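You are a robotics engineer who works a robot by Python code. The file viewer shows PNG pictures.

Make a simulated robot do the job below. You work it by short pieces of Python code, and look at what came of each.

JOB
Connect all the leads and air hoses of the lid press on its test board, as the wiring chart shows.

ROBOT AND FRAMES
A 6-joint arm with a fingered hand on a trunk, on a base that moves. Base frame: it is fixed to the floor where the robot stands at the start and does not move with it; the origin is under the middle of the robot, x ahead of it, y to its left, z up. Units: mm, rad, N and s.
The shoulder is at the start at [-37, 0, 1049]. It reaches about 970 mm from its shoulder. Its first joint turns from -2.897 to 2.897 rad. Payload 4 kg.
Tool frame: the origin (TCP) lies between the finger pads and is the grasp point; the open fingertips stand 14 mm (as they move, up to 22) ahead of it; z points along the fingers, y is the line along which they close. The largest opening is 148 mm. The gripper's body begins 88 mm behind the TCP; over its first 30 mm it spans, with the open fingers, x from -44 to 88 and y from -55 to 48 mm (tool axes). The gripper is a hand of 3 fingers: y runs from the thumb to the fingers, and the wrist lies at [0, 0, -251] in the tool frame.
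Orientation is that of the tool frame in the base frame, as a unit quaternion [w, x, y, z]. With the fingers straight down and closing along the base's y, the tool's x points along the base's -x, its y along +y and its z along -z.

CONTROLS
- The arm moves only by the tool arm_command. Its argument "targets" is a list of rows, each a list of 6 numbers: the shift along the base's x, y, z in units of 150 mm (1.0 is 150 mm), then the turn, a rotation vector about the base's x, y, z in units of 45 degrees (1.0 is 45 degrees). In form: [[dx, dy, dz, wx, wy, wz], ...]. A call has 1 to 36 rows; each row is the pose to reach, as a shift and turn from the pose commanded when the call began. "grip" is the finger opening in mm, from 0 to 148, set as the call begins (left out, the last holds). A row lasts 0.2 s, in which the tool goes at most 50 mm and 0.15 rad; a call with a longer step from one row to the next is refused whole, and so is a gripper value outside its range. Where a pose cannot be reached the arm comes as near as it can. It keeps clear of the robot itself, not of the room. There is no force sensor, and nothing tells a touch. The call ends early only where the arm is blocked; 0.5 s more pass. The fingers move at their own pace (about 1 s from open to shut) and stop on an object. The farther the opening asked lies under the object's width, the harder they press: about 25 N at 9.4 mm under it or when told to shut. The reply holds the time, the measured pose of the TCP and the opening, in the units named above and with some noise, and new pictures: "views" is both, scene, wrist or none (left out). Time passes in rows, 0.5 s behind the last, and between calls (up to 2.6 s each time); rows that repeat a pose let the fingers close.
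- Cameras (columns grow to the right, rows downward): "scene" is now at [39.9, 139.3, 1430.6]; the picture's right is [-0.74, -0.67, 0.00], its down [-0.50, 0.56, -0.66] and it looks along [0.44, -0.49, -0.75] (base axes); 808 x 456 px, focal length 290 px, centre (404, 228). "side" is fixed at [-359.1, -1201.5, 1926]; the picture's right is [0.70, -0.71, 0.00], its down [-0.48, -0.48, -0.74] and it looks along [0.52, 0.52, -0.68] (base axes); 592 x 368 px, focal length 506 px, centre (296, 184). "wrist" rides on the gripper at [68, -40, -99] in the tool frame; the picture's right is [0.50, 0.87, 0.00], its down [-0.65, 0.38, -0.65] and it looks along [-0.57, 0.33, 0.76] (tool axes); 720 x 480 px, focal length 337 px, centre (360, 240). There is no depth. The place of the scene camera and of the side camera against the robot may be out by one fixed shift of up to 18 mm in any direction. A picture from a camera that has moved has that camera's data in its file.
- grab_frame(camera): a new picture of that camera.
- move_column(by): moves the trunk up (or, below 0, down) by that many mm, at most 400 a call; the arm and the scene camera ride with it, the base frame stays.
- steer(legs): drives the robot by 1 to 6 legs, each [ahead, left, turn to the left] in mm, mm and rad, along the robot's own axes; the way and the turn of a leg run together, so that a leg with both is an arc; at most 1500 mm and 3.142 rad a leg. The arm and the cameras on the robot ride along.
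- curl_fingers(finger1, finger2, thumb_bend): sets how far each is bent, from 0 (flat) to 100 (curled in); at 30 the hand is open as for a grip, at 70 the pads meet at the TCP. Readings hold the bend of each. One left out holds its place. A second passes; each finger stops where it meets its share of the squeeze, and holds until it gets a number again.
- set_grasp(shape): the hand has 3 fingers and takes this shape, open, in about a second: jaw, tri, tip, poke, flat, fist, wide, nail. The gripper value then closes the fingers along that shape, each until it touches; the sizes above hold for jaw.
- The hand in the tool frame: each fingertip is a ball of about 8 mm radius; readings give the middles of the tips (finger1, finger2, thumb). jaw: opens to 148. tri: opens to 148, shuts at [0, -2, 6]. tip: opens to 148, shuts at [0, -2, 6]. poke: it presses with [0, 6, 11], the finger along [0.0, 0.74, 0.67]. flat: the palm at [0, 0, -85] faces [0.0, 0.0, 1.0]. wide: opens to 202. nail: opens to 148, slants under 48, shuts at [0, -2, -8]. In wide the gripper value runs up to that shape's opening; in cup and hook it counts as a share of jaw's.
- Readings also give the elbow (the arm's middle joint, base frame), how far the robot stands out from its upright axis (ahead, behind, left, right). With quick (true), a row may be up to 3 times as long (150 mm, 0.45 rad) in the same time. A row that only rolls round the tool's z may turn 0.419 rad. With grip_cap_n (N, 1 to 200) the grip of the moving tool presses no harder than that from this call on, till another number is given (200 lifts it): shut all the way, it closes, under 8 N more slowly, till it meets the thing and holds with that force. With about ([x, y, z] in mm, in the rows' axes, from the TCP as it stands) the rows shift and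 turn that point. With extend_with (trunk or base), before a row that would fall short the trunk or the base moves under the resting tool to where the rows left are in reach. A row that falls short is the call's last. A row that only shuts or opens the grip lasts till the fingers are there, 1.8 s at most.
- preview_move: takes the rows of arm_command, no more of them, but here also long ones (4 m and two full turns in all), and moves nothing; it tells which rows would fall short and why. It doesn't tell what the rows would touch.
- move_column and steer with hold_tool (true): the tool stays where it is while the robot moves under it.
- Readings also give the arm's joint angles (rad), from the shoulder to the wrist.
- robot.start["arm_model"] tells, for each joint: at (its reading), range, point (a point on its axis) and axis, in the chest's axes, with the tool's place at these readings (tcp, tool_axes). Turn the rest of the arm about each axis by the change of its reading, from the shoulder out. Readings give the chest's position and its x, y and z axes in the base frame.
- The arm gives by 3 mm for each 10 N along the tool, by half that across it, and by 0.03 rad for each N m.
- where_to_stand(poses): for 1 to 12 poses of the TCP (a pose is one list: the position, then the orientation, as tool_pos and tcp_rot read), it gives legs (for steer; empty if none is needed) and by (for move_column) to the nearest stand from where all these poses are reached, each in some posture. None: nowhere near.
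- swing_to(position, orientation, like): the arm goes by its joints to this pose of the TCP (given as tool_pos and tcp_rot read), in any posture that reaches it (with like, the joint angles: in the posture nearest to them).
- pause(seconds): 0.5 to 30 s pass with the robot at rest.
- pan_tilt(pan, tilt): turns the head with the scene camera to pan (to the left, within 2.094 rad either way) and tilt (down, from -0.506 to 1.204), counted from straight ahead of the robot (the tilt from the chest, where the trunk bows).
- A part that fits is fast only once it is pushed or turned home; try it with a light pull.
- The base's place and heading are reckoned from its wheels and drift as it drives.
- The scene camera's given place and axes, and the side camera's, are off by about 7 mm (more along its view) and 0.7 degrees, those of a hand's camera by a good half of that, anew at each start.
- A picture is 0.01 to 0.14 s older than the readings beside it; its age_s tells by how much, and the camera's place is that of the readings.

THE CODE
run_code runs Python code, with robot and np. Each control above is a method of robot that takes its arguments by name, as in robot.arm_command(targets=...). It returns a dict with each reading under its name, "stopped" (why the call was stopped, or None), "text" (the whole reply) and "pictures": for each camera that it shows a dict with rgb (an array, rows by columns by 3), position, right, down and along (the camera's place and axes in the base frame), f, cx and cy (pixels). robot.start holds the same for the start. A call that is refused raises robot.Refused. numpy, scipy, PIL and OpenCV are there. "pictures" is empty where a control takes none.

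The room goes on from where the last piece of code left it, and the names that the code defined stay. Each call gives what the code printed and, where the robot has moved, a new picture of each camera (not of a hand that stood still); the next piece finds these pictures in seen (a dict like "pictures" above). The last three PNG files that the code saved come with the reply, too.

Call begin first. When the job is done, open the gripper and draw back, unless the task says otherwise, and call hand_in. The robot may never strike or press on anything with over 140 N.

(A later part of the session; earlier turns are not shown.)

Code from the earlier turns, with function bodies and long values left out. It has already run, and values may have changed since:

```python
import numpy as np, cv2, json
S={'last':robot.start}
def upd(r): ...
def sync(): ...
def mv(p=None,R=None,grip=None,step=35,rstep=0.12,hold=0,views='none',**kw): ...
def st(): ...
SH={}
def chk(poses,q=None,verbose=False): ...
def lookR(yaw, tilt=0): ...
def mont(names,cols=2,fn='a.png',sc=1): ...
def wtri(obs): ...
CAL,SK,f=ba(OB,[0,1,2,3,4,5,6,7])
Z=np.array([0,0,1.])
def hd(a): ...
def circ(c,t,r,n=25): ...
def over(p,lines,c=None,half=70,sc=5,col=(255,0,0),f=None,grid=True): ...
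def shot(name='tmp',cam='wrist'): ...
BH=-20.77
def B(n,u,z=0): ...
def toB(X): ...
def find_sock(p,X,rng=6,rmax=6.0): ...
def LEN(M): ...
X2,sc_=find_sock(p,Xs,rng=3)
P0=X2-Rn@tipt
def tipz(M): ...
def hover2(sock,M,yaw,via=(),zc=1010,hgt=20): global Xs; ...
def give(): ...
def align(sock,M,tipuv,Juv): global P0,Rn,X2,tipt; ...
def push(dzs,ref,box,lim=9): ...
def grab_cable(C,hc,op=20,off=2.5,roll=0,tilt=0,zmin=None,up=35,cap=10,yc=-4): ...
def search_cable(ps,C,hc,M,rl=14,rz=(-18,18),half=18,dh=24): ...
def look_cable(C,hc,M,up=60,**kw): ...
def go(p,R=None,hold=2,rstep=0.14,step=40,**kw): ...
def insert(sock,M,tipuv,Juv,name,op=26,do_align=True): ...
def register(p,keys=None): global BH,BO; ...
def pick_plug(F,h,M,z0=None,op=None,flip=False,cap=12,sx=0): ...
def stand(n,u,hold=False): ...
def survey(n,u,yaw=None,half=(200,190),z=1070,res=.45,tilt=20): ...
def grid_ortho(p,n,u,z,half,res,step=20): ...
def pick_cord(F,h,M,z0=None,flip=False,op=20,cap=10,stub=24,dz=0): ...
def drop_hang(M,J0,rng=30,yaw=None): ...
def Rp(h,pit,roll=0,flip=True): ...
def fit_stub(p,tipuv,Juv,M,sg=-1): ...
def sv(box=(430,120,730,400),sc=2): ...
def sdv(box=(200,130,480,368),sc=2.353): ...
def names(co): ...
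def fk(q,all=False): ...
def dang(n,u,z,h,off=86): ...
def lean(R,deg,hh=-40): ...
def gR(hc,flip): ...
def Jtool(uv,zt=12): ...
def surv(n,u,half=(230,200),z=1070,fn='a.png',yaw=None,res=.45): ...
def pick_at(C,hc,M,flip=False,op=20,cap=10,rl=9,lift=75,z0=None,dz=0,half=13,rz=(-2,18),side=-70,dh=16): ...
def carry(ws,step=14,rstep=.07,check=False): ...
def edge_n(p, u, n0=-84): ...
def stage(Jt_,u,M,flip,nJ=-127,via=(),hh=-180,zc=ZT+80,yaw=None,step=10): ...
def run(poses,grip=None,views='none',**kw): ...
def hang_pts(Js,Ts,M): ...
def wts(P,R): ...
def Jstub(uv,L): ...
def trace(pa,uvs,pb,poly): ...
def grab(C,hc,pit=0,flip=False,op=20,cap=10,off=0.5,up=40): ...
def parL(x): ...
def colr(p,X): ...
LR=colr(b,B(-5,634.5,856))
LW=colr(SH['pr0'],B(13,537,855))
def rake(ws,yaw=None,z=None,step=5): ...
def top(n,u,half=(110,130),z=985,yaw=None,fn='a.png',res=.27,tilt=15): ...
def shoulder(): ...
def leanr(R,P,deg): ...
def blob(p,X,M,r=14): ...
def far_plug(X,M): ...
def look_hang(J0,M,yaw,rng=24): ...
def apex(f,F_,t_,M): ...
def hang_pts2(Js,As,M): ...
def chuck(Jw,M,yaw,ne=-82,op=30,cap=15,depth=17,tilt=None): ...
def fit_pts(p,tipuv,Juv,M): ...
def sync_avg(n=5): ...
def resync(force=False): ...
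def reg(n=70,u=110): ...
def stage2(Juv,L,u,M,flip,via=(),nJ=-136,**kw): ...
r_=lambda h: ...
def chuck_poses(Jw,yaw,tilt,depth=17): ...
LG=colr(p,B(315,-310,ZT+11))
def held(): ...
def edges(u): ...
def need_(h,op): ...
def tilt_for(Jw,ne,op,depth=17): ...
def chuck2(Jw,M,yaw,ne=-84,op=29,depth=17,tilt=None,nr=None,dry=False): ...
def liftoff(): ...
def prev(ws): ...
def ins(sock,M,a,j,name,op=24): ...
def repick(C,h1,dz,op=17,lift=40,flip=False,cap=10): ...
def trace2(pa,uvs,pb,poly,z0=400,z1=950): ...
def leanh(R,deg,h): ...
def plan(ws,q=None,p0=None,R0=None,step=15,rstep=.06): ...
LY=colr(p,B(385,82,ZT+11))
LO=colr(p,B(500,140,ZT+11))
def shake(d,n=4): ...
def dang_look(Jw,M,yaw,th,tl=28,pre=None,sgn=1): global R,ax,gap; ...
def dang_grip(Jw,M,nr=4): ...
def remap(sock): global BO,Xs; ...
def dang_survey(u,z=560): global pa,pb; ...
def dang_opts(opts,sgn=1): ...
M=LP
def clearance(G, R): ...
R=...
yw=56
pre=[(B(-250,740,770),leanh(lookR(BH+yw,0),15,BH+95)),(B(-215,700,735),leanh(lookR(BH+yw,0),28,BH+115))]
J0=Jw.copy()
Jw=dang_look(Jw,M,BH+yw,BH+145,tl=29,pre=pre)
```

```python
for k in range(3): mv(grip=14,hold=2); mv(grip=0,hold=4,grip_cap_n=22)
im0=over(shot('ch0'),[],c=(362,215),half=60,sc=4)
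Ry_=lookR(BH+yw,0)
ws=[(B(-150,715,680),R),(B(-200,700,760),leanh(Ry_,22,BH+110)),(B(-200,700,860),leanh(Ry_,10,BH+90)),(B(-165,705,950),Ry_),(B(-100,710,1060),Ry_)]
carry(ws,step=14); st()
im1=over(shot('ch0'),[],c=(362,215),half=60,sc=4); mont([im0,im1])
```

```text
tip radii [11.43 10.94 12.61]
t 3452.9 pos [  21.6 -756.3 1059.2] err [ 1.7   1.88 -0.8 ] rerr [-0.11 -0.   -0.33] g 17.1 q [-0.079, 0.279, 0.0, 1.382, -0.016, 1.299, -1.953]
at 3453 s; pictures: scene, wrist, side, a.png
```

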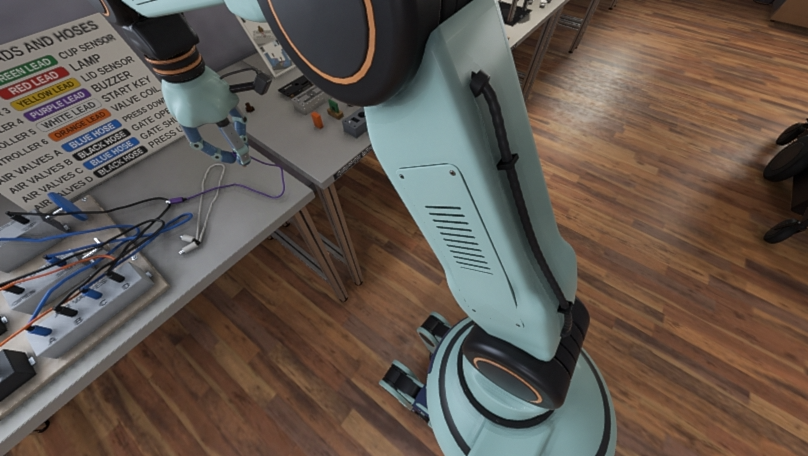

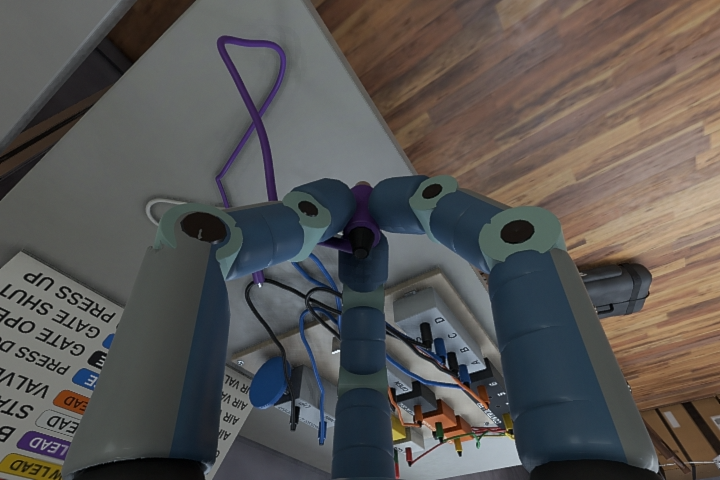

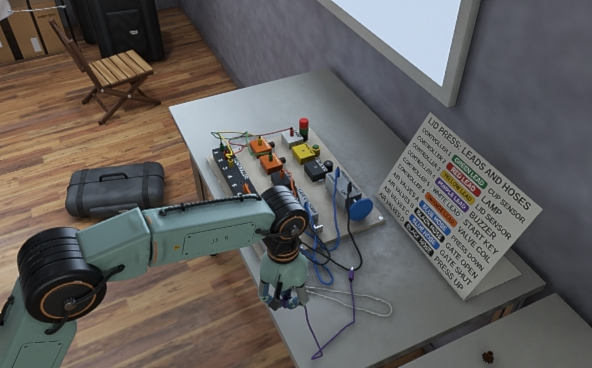

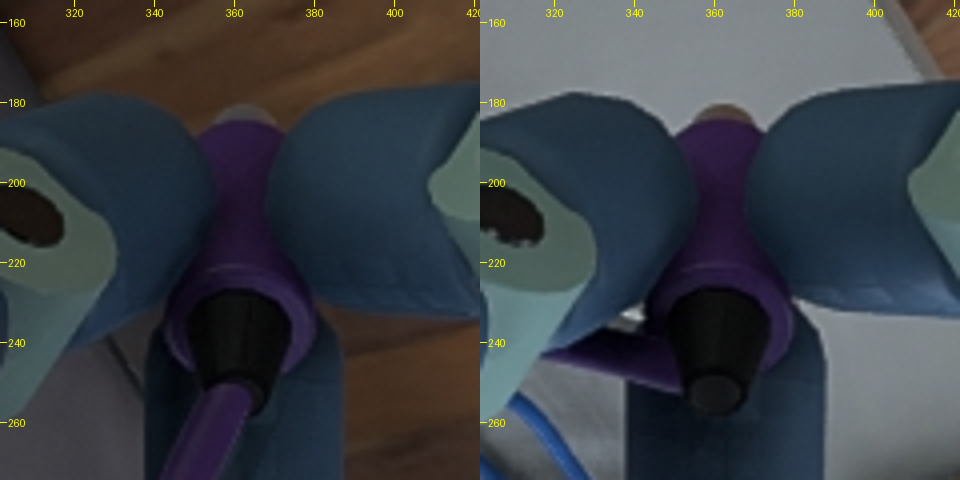

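```python
a=shot('sc','scene'); b=shot('sd','side'); w=shot('w')
mont([over(a,[],c=(185,205),half=50,sc=6),over(b,[],c=(350,282),half=50,sc=6),over(w,[],c=(260,260),half=75,sc=4)],3)
```

```text
at 3453 s; pictures: a.png
```

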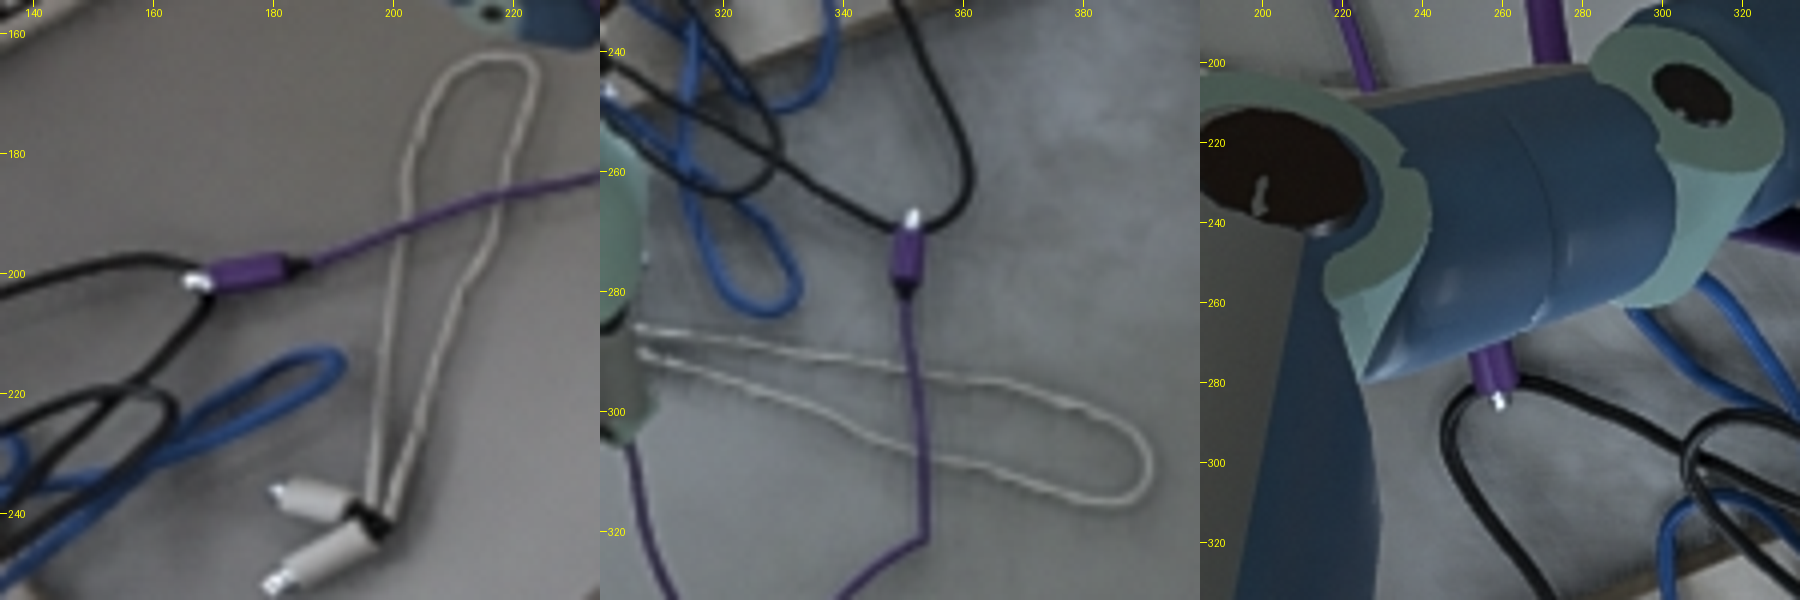

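```python
X,e=wtri([(a,167,201.5),(b,351.3,267.5),(w,259,285)]); print('tip',toB(X),e)
X,e=wtri([(a,185.5,198.7),(b,350,281)]); print('neck',toB(X),e)
print(S['last']['text'])
```

```text
tip [160.21 570.34 860.59] [[-2.4, 0.8], [-0.8, 3.4], [-2.6, 4.0]]
neck [139.15 603.6  859.26] [[-3.2, -0.6], [-0.4, 2.5]]
clock: 3452.9
tool_pos: [21.6, -756.3, 1059.2]
tcp_rot: [0.0, -0.038, 0.999, -0.001]
grip_width: 17.1
shape: jaw
bend: [69.0, 70.0, 66.0]
fingertips: [[9.6, 6.2, 3.2], [-8.8, 6.5, 3.4], [0.4, -12.6, 4.3]]
joint angles: [-0.079, 0.279, 0.0, 1.382, -0.016, 1.299, -1.953]
elbow: [-306.5, -655.0, 1366.9]
joints allow a turn about the tool's z of: [4.887, -1.047]
trunk travel left (down, up): [-199.0, 118.0]
robot x, y, heading: [-457.7, -599.8, -0.384]
stands out: [554.0, 309.0, 343.0, 260.0]
chest position: [-522.2, -574.9, 1053.1]
chest axes: [[0.9107, -0.3722, -0.1793], [0.3783, 0.9257, 0.0], [0.1659, -0.0678, 0.9838]]
head pan, tilt: [-0.901, 1.002]
at 3453 s; pictures: none, as the robot has not moved
```

```python
carry([(B(-40,700,1100),Ry_)])
stand(-420,560,hold=True); st()
upd(robot.move_column(by=110)); sync(); st(); print(toB(S['p']))
ws=[(B(40,660,1290),Ry_),(B(60,635,1350),Ry_),(B(55,630,1405),Ry_)]
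for k in range(1,4):
    c=chk(plan(ws[:k])); print('%.2f %.2f'%c[:2],c[2].round(2))
prev(ws)
```

```text
tip radii [11.43 10.94 12.61]
stand [-417.15  567.33    0.  ] -0.386
t 3460.9 pos [  82.5 -770.1 1100.9] err [0. 0. 0.] rerr [0. 0. 0.] g 17.1 q [0.344, -0.01, 0.0, 1.691, 0.063, 1.288, -2.391]
t 3462.8 pos [  81.5 -770.7 1209.9] err [0. 0. 0.] rerr [0. 0. 0.] g 17.1 q [0.337, 0.016, 0.0, 1.791, 0.03, 1.253, -2.379]
[ -38.07  699.27 1209.9 ]
0.47 0.07 [ 0.2   0.18  0.    1.34  0.02  1.54 -2.24]
0.25 0.07 [ 0.14  0.27  0.    1.04  0.01  1.75 -2.18]
0.04 0.08 [ 0.13  0.33  0.    0.77  0.01  1.96 -2.17]
every row is in reach
fingertips at the last pose, as now bent (base frame): [[184.0, -736.0, 1403.0], [203.0, -733.0, 1403.0], [196.0, -752.0, 1402.0]]
at 3463 s; pictures: scene, wrist, side
```

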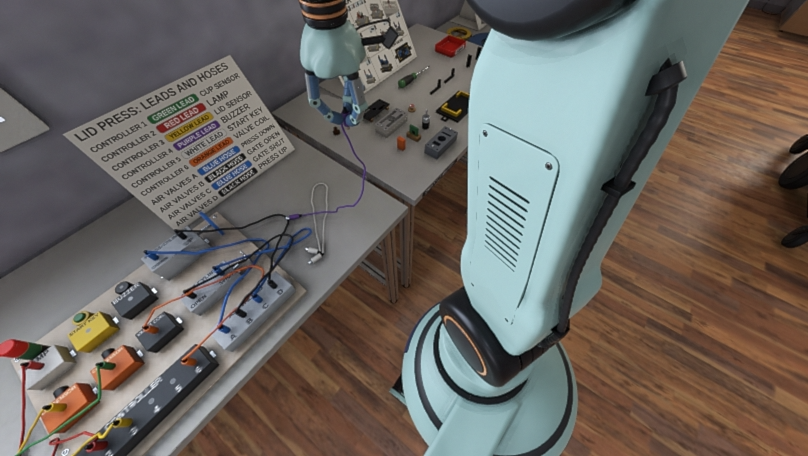

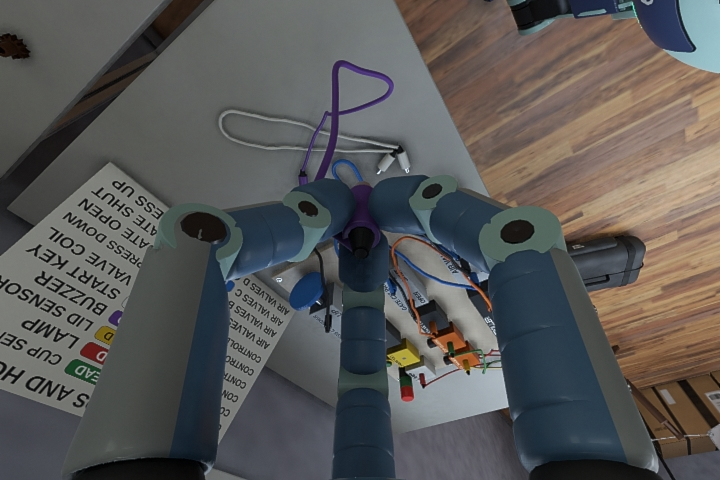

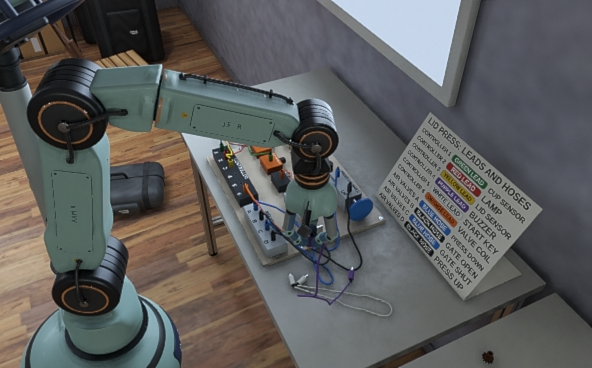

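```python
carry([(B(40,660,1290),Ry_),(B(62,635,1340),Ry_)],step=12); carry([(B(55,635,1405),Ry_)],step=6); upd(robot.pause(seconds=2))
a=shot('sc','scene'); b=shot('sd','side'); w=shot('w')
mont([over(a,[],c=(310,210),half=100,sc=3),over(b,[],c=(335,250),half=100,sc=3),over(w,[],c=(340,190),half=100,sc=3)],3); st()
```

```text
tip radii [11.05 10.94 12.61]
tip radii [11.05 10.94 12.61]
t 3474.5 pos [ 193.5 -744.4 1405.6] err [1.94 0.25 0.6 ] rerr [-0.    0.11  0.01] g 17.1 q [0.141, 0.332, 0.0, 0.764, 0.012, 1.963, -2.178]
at 3476 s; pictures: scene, wrist, side, a.png
```

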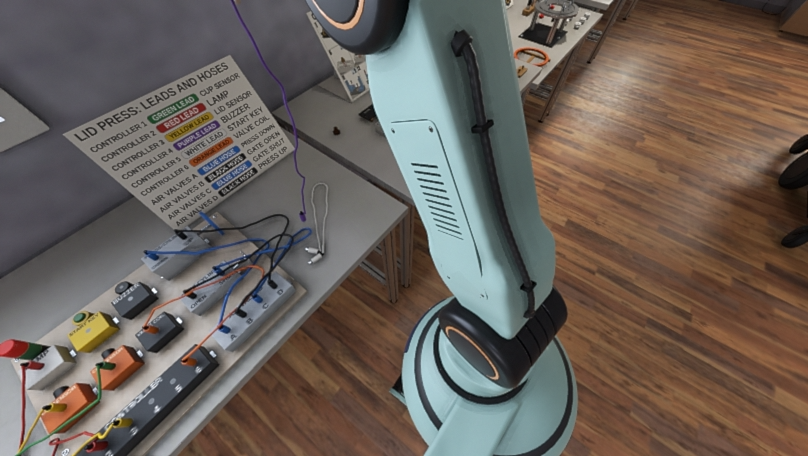

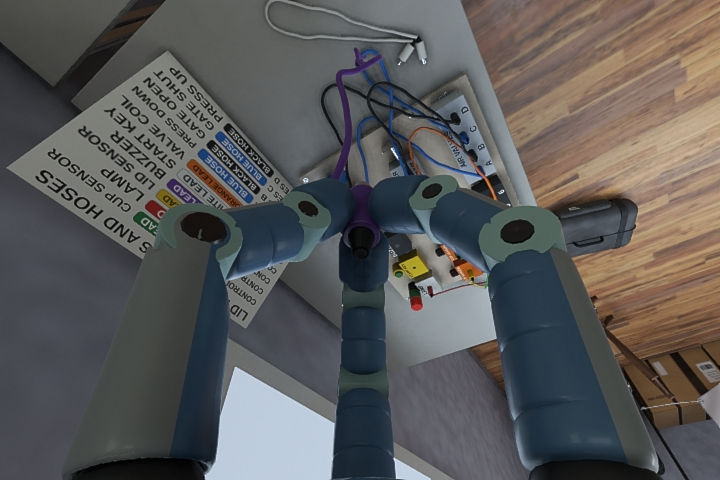

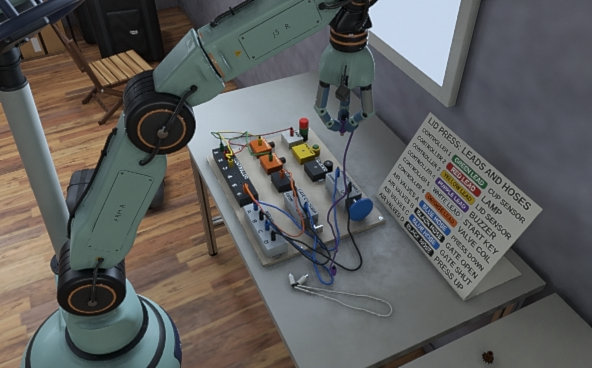

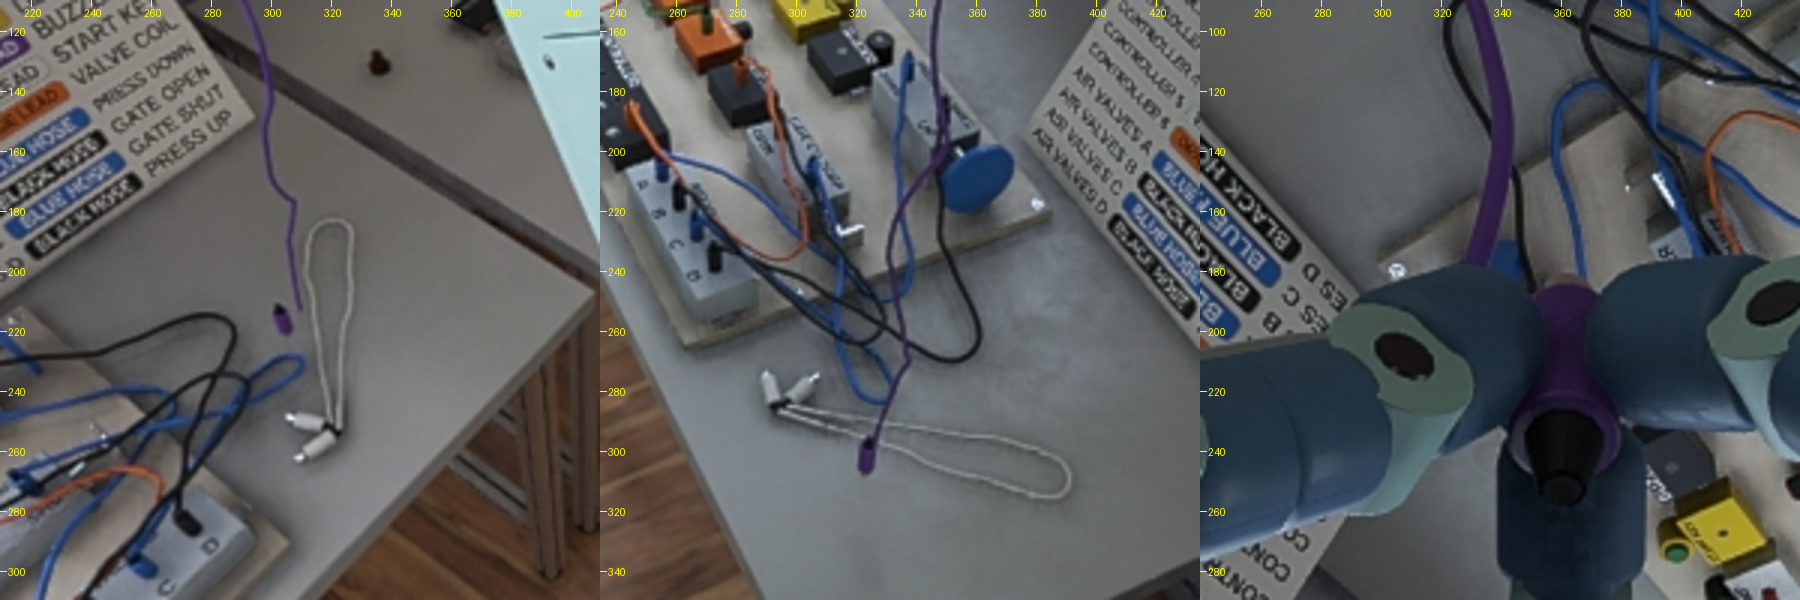

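```python
carry([(B(20,670,1410),Ry_),(B(-60,670,1410),Ry_)],step=8)
stand(-560,567); print(toB(S['p']))
upd(robot.pause(seconds=1)); a=shot('sc','scene'); b=shot('sd','side')
stand(-560,160); print(toB(S['p'])); st()
```

```text
tip radii [11.05 10.94 12.61]
stand [-558.9   561.67    0.  ] -0.389
[-199.94  668.18 1410.9 ]
stand [-561.61  160.2     0.  ] -0.39
[-201.4   266.87 1410.2 ]
t 3492.7 pos [  86.5 -308.5 1410.2] err [0. 0. 0.] rerr [0. 0. 0.] g 17.1 q [0.295, -0.014, 0.0, 1.236, 0.024, 1.841, -2.33]
at 3493 s; pictures: scene, wrist, side
```

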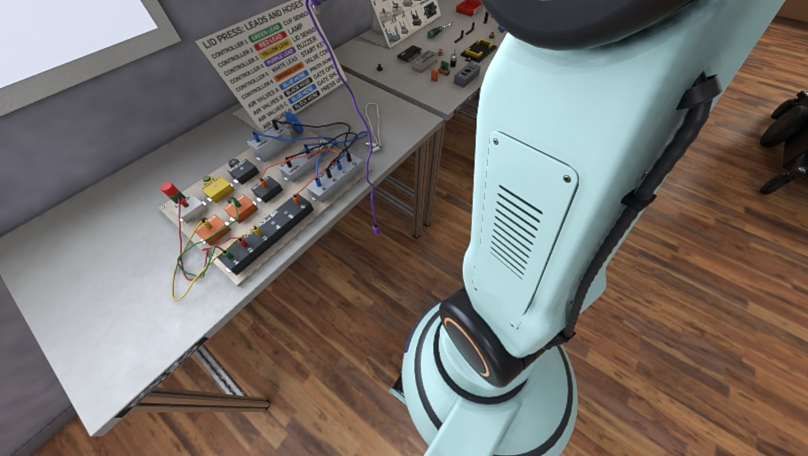

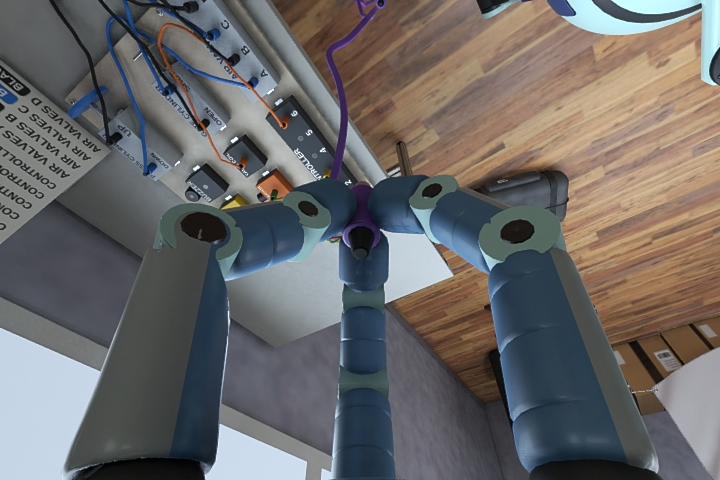

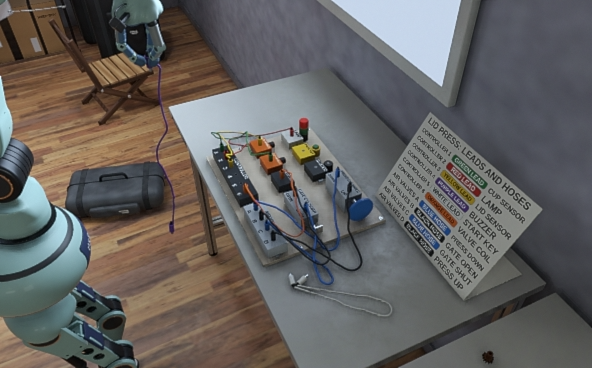

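```python
upd(robot.move_column(by=-110)); sync()
carry([(B(-190,220,1250),lookR(BH-30,0)),(B(-180,150,1120),lookR(BH-120,0))],step=12,rstep=.08)
stand(-520,159,hold=True); upd(robot.pause(seconds=2)); sync_avg(3)
carry([(B(-130,135,1010),lookR(BH-120,0))],step=10)
im=hover2('c4',M,BH-120,zc=1000); mont([im,over(SH['ch1'],[],c=(362,215),half=68,sc=5)])
```

```text
tip radii [11.05 10.94 12.61]
stand [-517.28  160.18    0.  ] -0.393
sync [0.1  0.07 0.  ] [-0.01  0.11  0.  ]
tip radii [11.05 10.94 12.61]
t 3521.6 pos [ 323.7 -252.7  949.7] err [-0.42  0.6  -1.4 ] rerr [-0.11 -0.12 -0.08] g 17.1 q [-0.077, 0.4, 0.0, 1.513, -0.016, 1.045, 1.112]
[[9.4, 5.8, 3.1], [-8.8, 6.5, 3.4], [0.4, -12.6, 4.3]]
socket vs map [-0.1  1.1  0. ] 97
at 3522 s; pictures: scene, wrist, side, a.png
```

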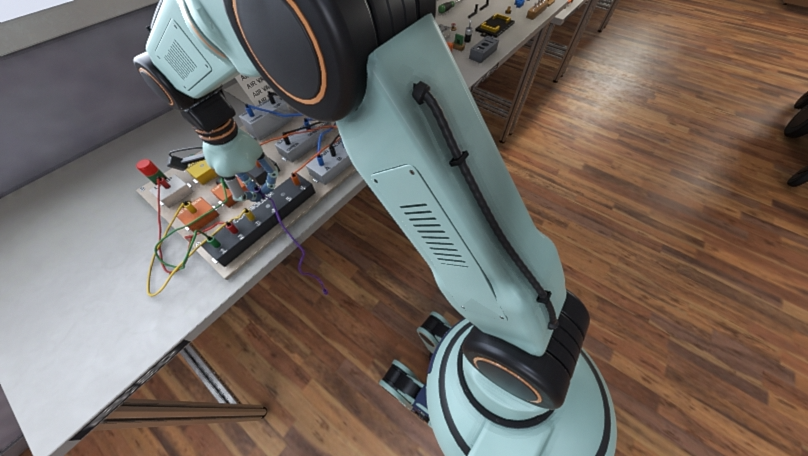

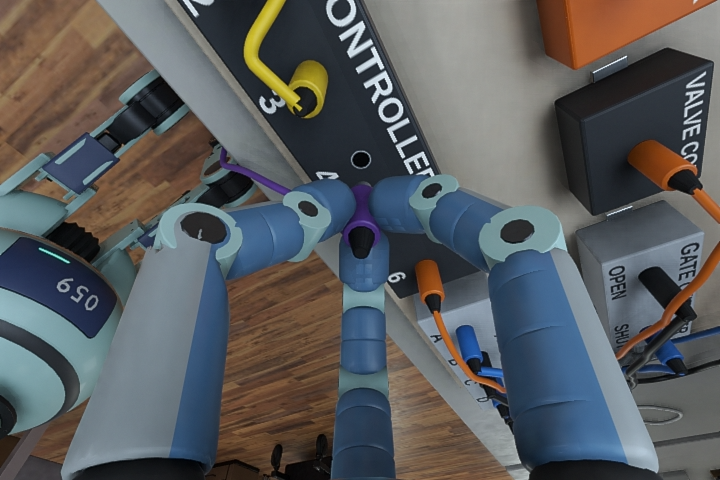

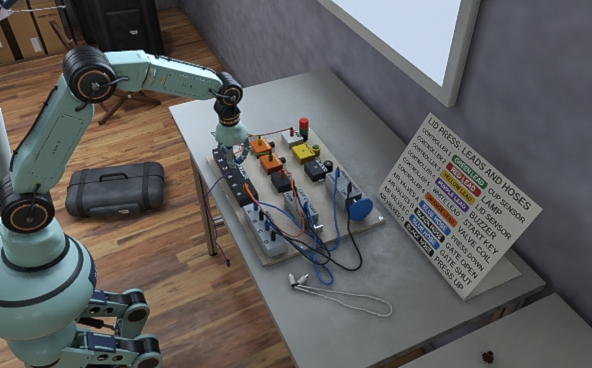

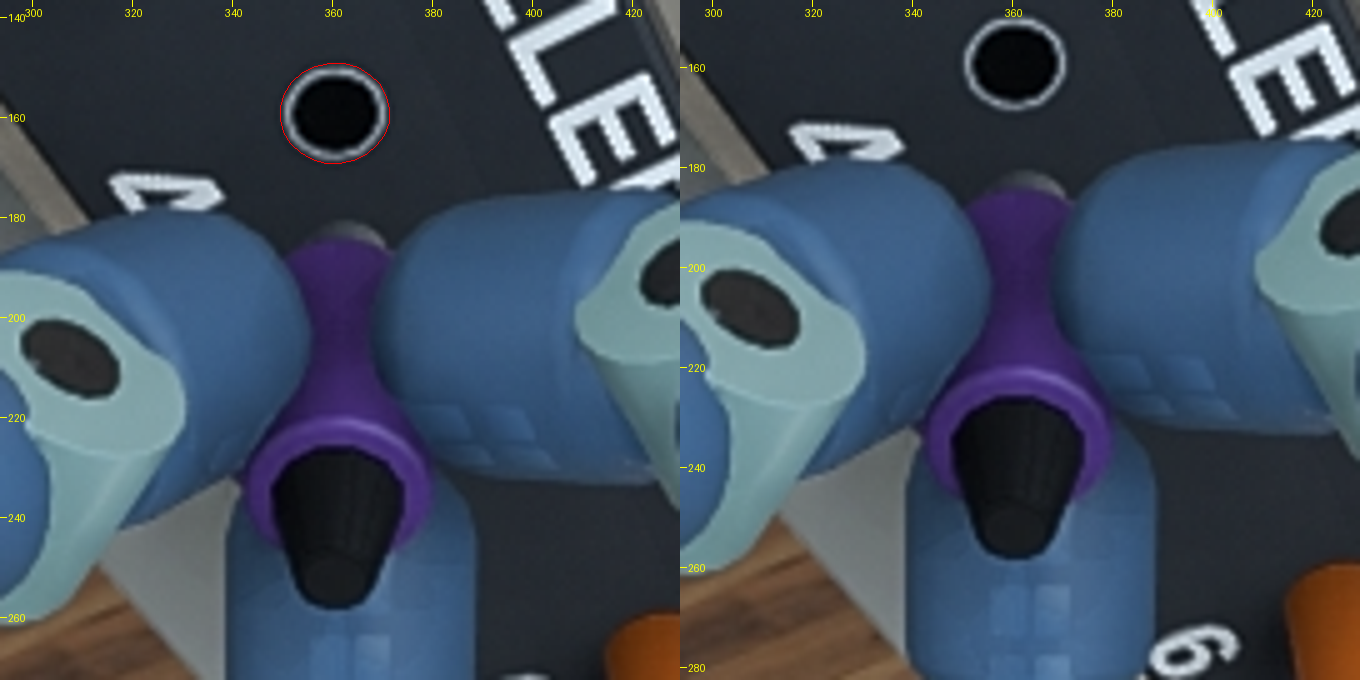

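```python
ins('c4',M,(362.8,180.8),(360.4,252.7),'purple',op=24)
```

```text
chuck [ 0.14 -0.89 16.22 -0.92  2.41] c0 [ 0.04 -1.03] tip [ 1.27 -0.46 34.49] cost 0.0
again [-1.1 -0.3  0. ] 83
BLOCKED
-1:-1.2/-0.2 -4:-2.5/1.5 -7:-2.9/4.1 -10:-3.9/6.1 cone [ 0.7 -0. ] centre [ 0.57 -0.67]
NOT HOME
at 3534 s; pictures: scene, wrist, side, b.png, a.png
```

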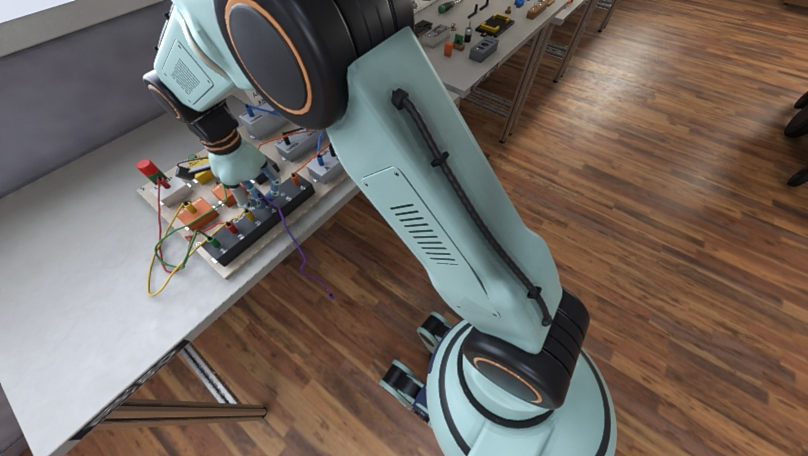

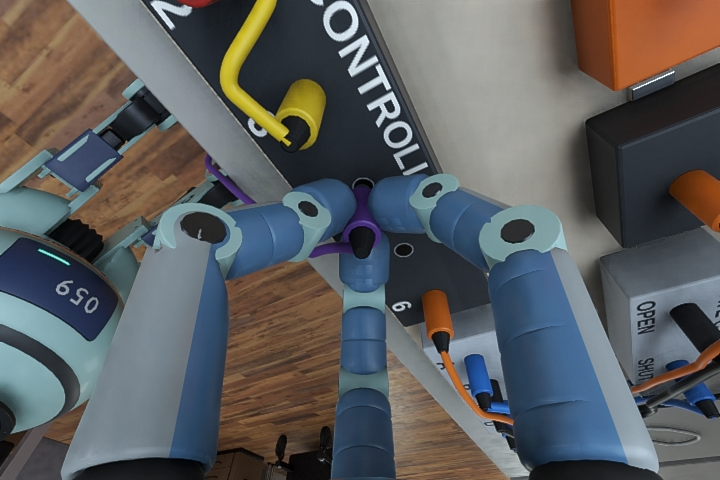

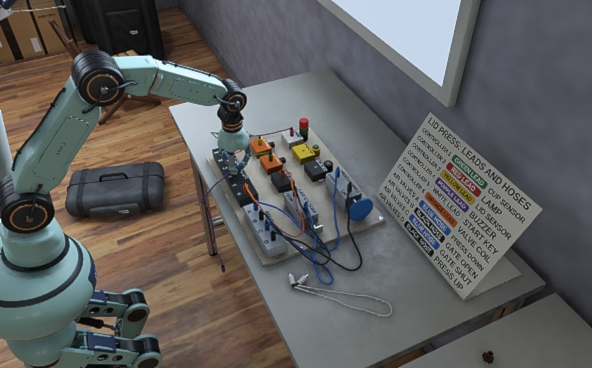

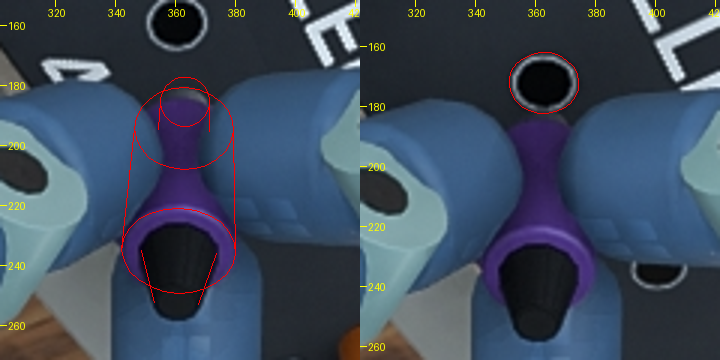

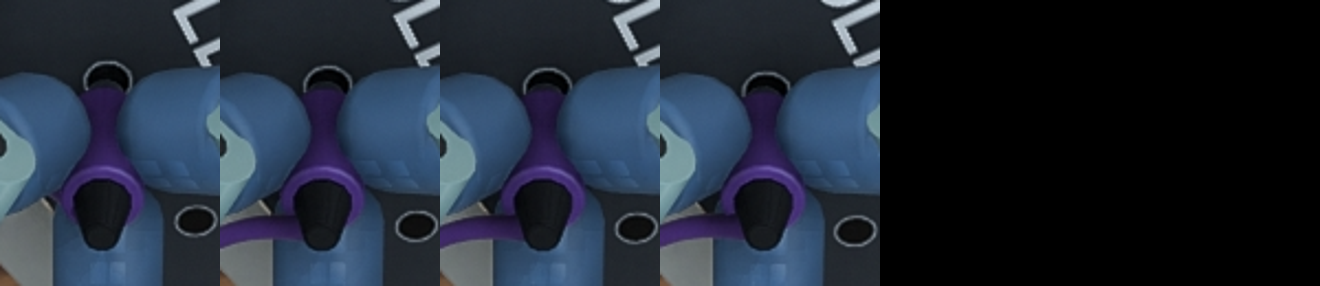

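```python
st(); print('P0',P0,'S',S['p'])
p=shot('blk')
mv(P0+Z*6,step=4,hold=3); p2=shot('blk2'); st()
mont([over(p,[circ(X2,Z,5.5)],c=(362,215),half=50,sc=7),over(p2,[circ(X2,Z,5.5)],c=(362,215),half=50,sc=7)])
print(LO,LY,LR,LG,LW)
```

```text
t 3533.5 pos [ 325.9 -252.5  924.7] err [2.65 0.96 5.4 ] rerr [-0.   -0.53  0.03] g 17.6 q [-0.079, 0.457, 0.0, 1.492, -0.019, 1.049, 1.117]
P0 [ 323.25 -253.46  929.3 ] S [ 323.25 -253.46  919.3 ]
t 3535.3 pos [ 324.1 -253.8  935.7] err [ 0.85 -0.34  0.4 ] rerr [-0.01 -0.41 -0.08] g 17.3 q [-0.079, 0.445, 0.0, 1.484, -0.019, 1.072, 1.115]
{'pr': 3.6, 'pl': 10.8, 'br': 7.0, 'bl': 26.0, 'cr0': 4.6, 'cr1': 2.6, 'cl': 9.0, 'r': 2.0, 'ab': array([148.26, 154.25])} {'pr': 3.6, 'pl': 10.8, 'br': 7.0, 'bl': 26.0, 'cr0': 4.6, 'cr1': 2.6, 'cl': 9.0, 'r': 2.0, 'ab': array([125.06, 166.78])} {'pr': 3.6, 'pl': 10.8, 'br': 7.0, 'bl': 26.0, 'cr0': 4.6, 'cr1': 2.6, 'cl': 9.0, 'r': 2.0, 'ab': array([166.71, 148.32])} {'pr': 3.6, 'pl': 10.8, 'br': 7.0, 'bl': 26.0, 'cr0': 4.6, 'cr1': 2.6, 'cl': 9.0, 'r': 2.0, 'ab': array([100.44, 140.18])} {'pr': 3.6, 'pl': 10.8, 'br': 7.0, 'bl': 26.0, 'cr0': 4.6, 'cr1': 2.6, 'cl': 9.0, 'r': 2.0, 'ab': array([125.55, 124.36])}
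at 3536 s; pictures: scene, wrist, side, a.png
```

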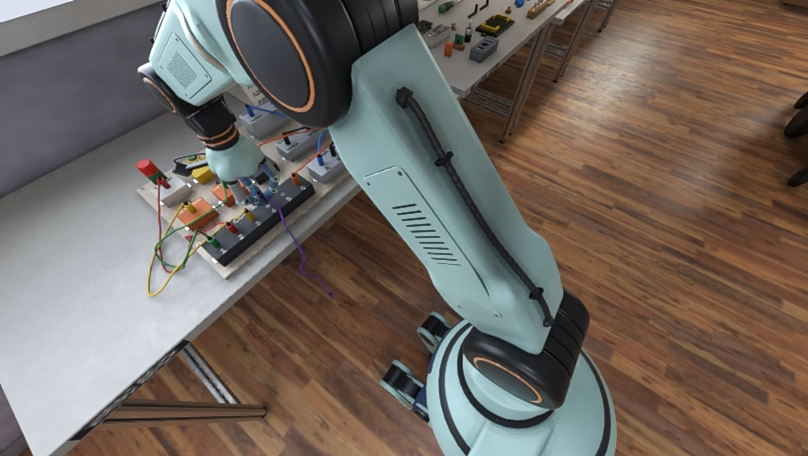

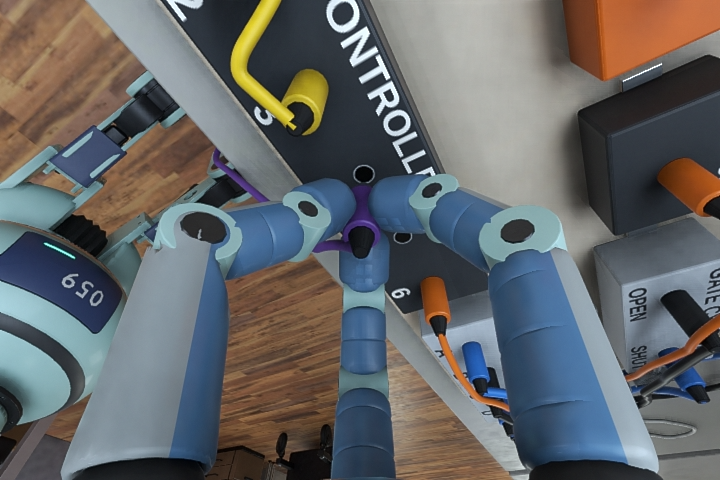

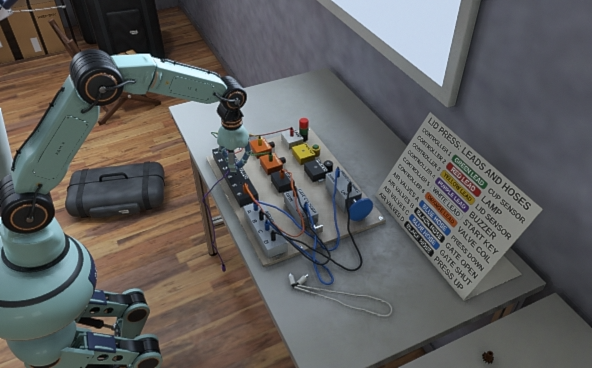

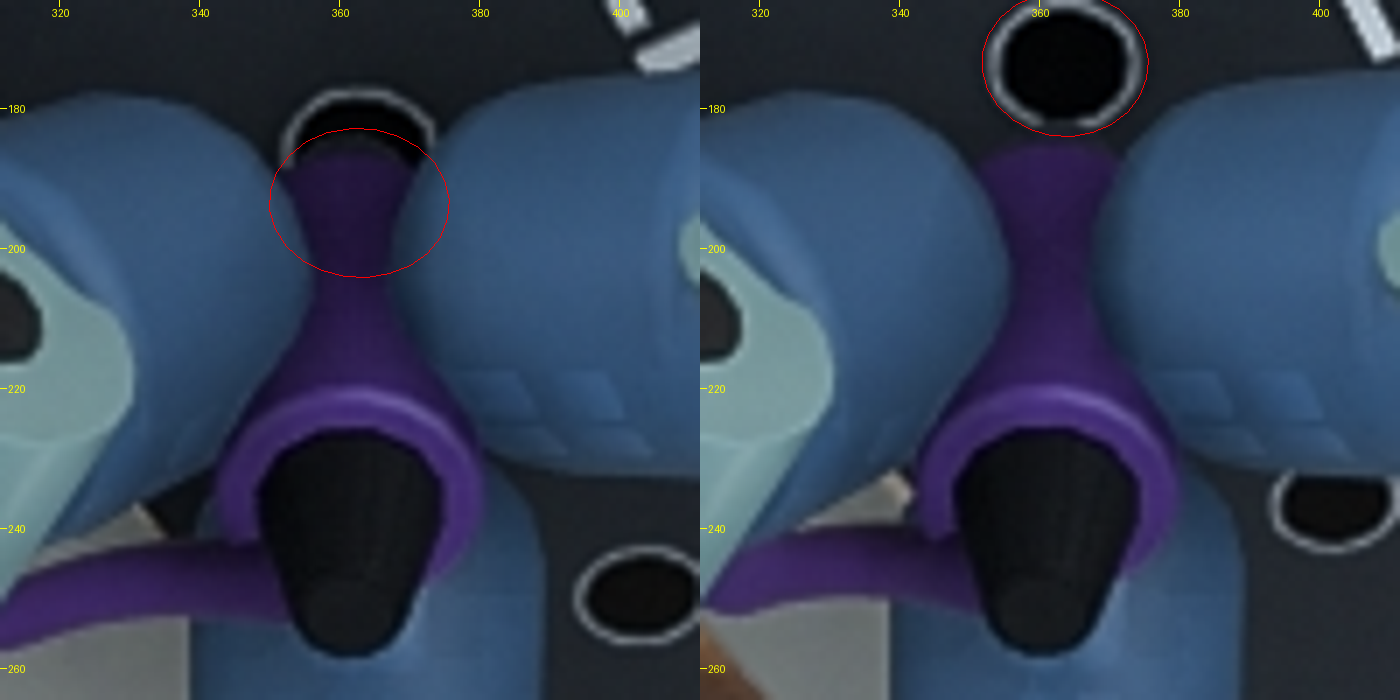

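```python
mv(SK['c4']+Z*(tipz(M)+20),lookR(BH-120,0),step=5,hold=4); resync(); p=shot('ch1'); Xs,sc_=find_sock(p,SK['c4']); print(Xs-SK['c4'],sc_,S['last']['fingertips'])
mont([over(p,[circ(Xs,Z,5.5)],c=(362,205),half=60,sc=7)],1)
```

```text
[-0.3  1.1  0. ] 90.40045928955078 [[9.6, 4.6, 3.5], [-8.8, 5.8, 2.8], [0.4, -12.6, 4.3]]
at 3537 s; pictures: scene, wrist, side, a.png
```

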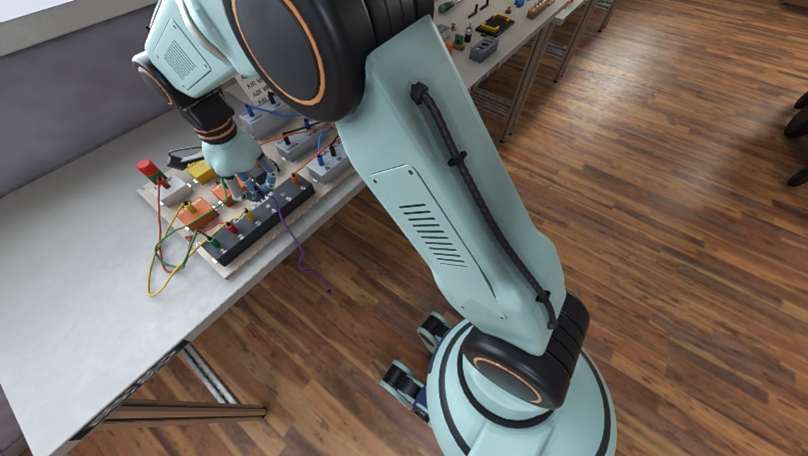

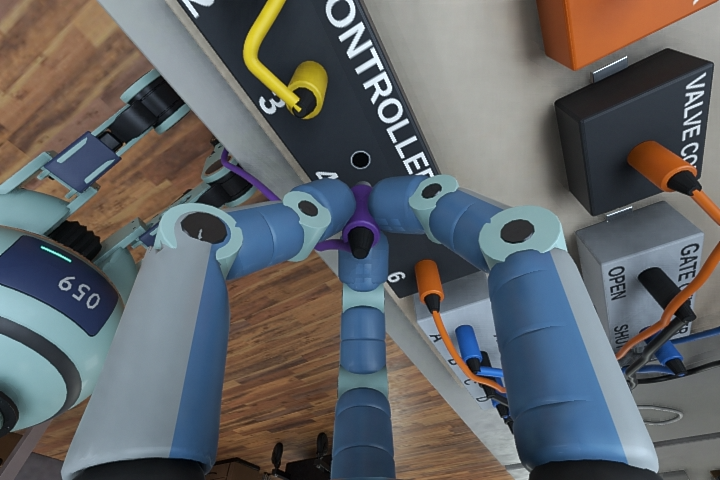

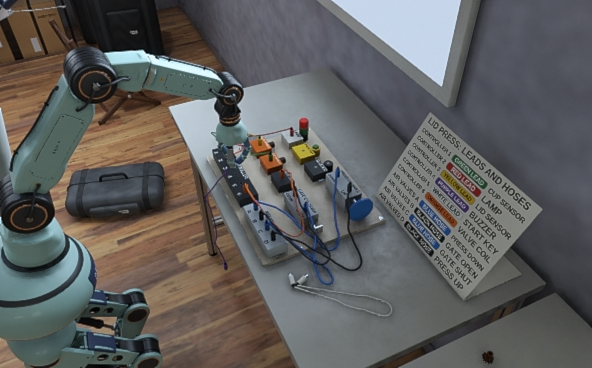

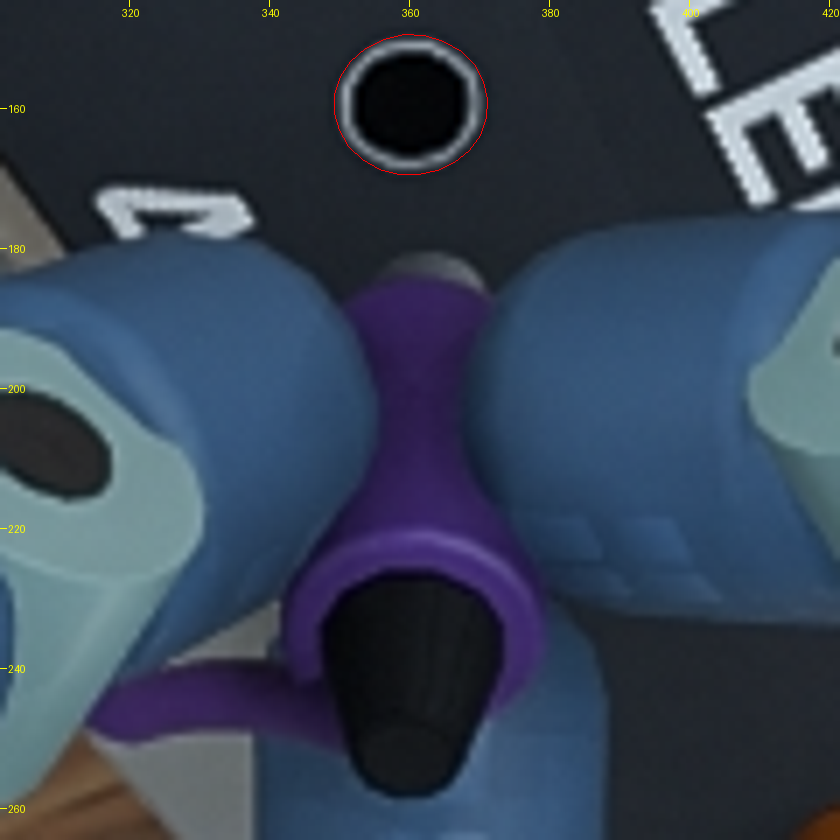

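```python
ins('c4',M,(362.0,184.2),(359.9,252.4),'purple',op=24)
```

```text
chuck [ 0.08 -1.12 14.78 -2.71 -1.25] c0 [-0.01 -1.32] tip [-0.48  0.09 33.05] cost 0.1
again [0.1 0.5 0. ] 64
-1:-0.9/0.1 -4:-3.4/0.6 -7:-4.8/2.2 -10:-5.7/4.3 -13:-7.4/5.6 -16:-10.8/5.2 -18.5:-11.1/7.4 cone [-0.3  1.6] centre [-0.01 -1.32]
pull: give -2.3 cone [ 0. -1.]
seated face vs socket [-0.19  0.02  0.04]
{'A': 'blue1', 'down': 'blue1', 'C': 'blue2', 'shut': 'blue2', 'up': 'black1', 'D': 'black1', 'open': 'black2', 'B': 'black2', 'lamp': 'red', 'c2': 'red', 'c1': 'green', 'cup': 'green', 'lid': 'yellow', 'c3': 'yellow', 'c6': 'orange', 'coil': 'orange', 'c4': 'purple'}
at 3557 s; pictures: scene, wrist, side, b.png, a.png
```

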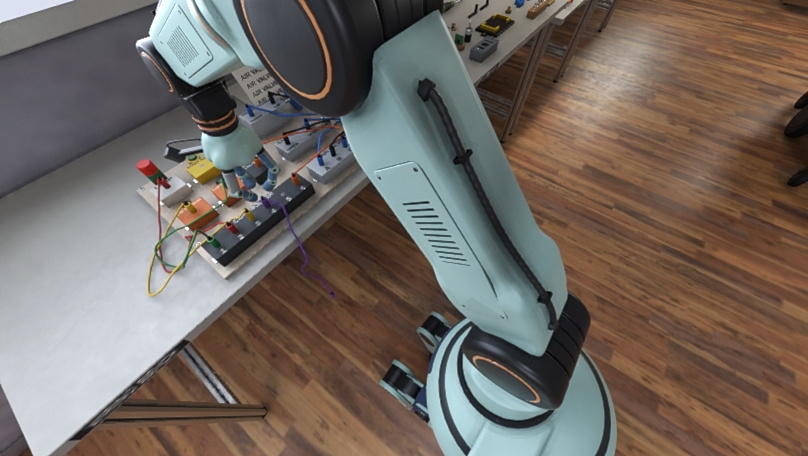

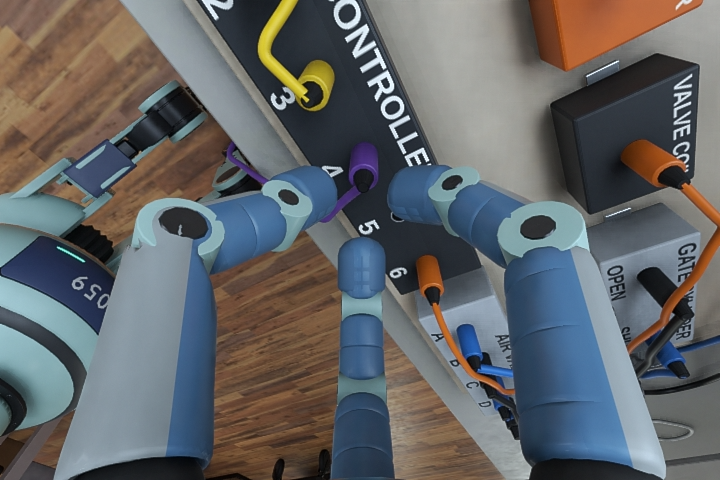

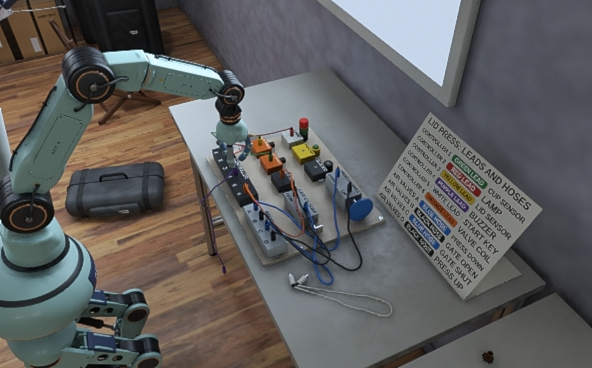

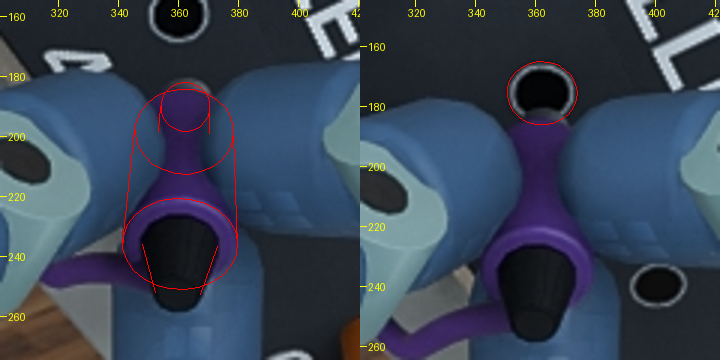

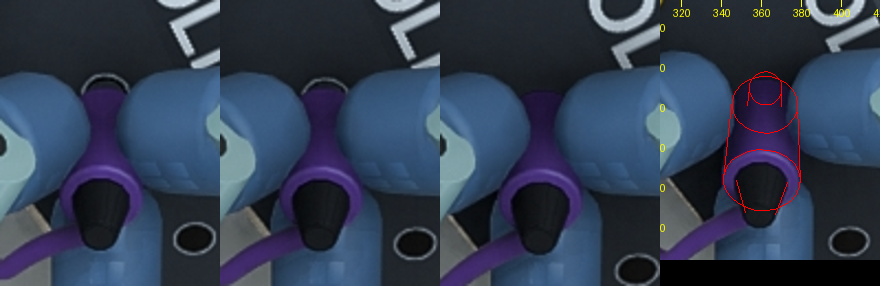

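```python
mv(np.r_[S['p'][:2],1020]); go(B(-200,100,1020),lookR(BH-22,0),grip=80)
stand(-595,186); dang_survey(135,440); st(); mont(['d1','d2'],2,'b.png')
```

```text
stand [-599.28  186.91    0.  ] -0.391
sync [ 1.79 -0.79 -0.2 ] [ 0.18 -0.14  0.15]
t 3573.2 pos [  25.7 -282.7  780.9] err [-2.23  0.95  0.9 ] rerr [-0.18 -0.31 -0.34] g 130.0 q [0.195, 0.375, 0.0, 2.267, 0.108, 0.319, -1.843]
at 3573 s; pictures: scene, wrist, side, a.png, b.png
```

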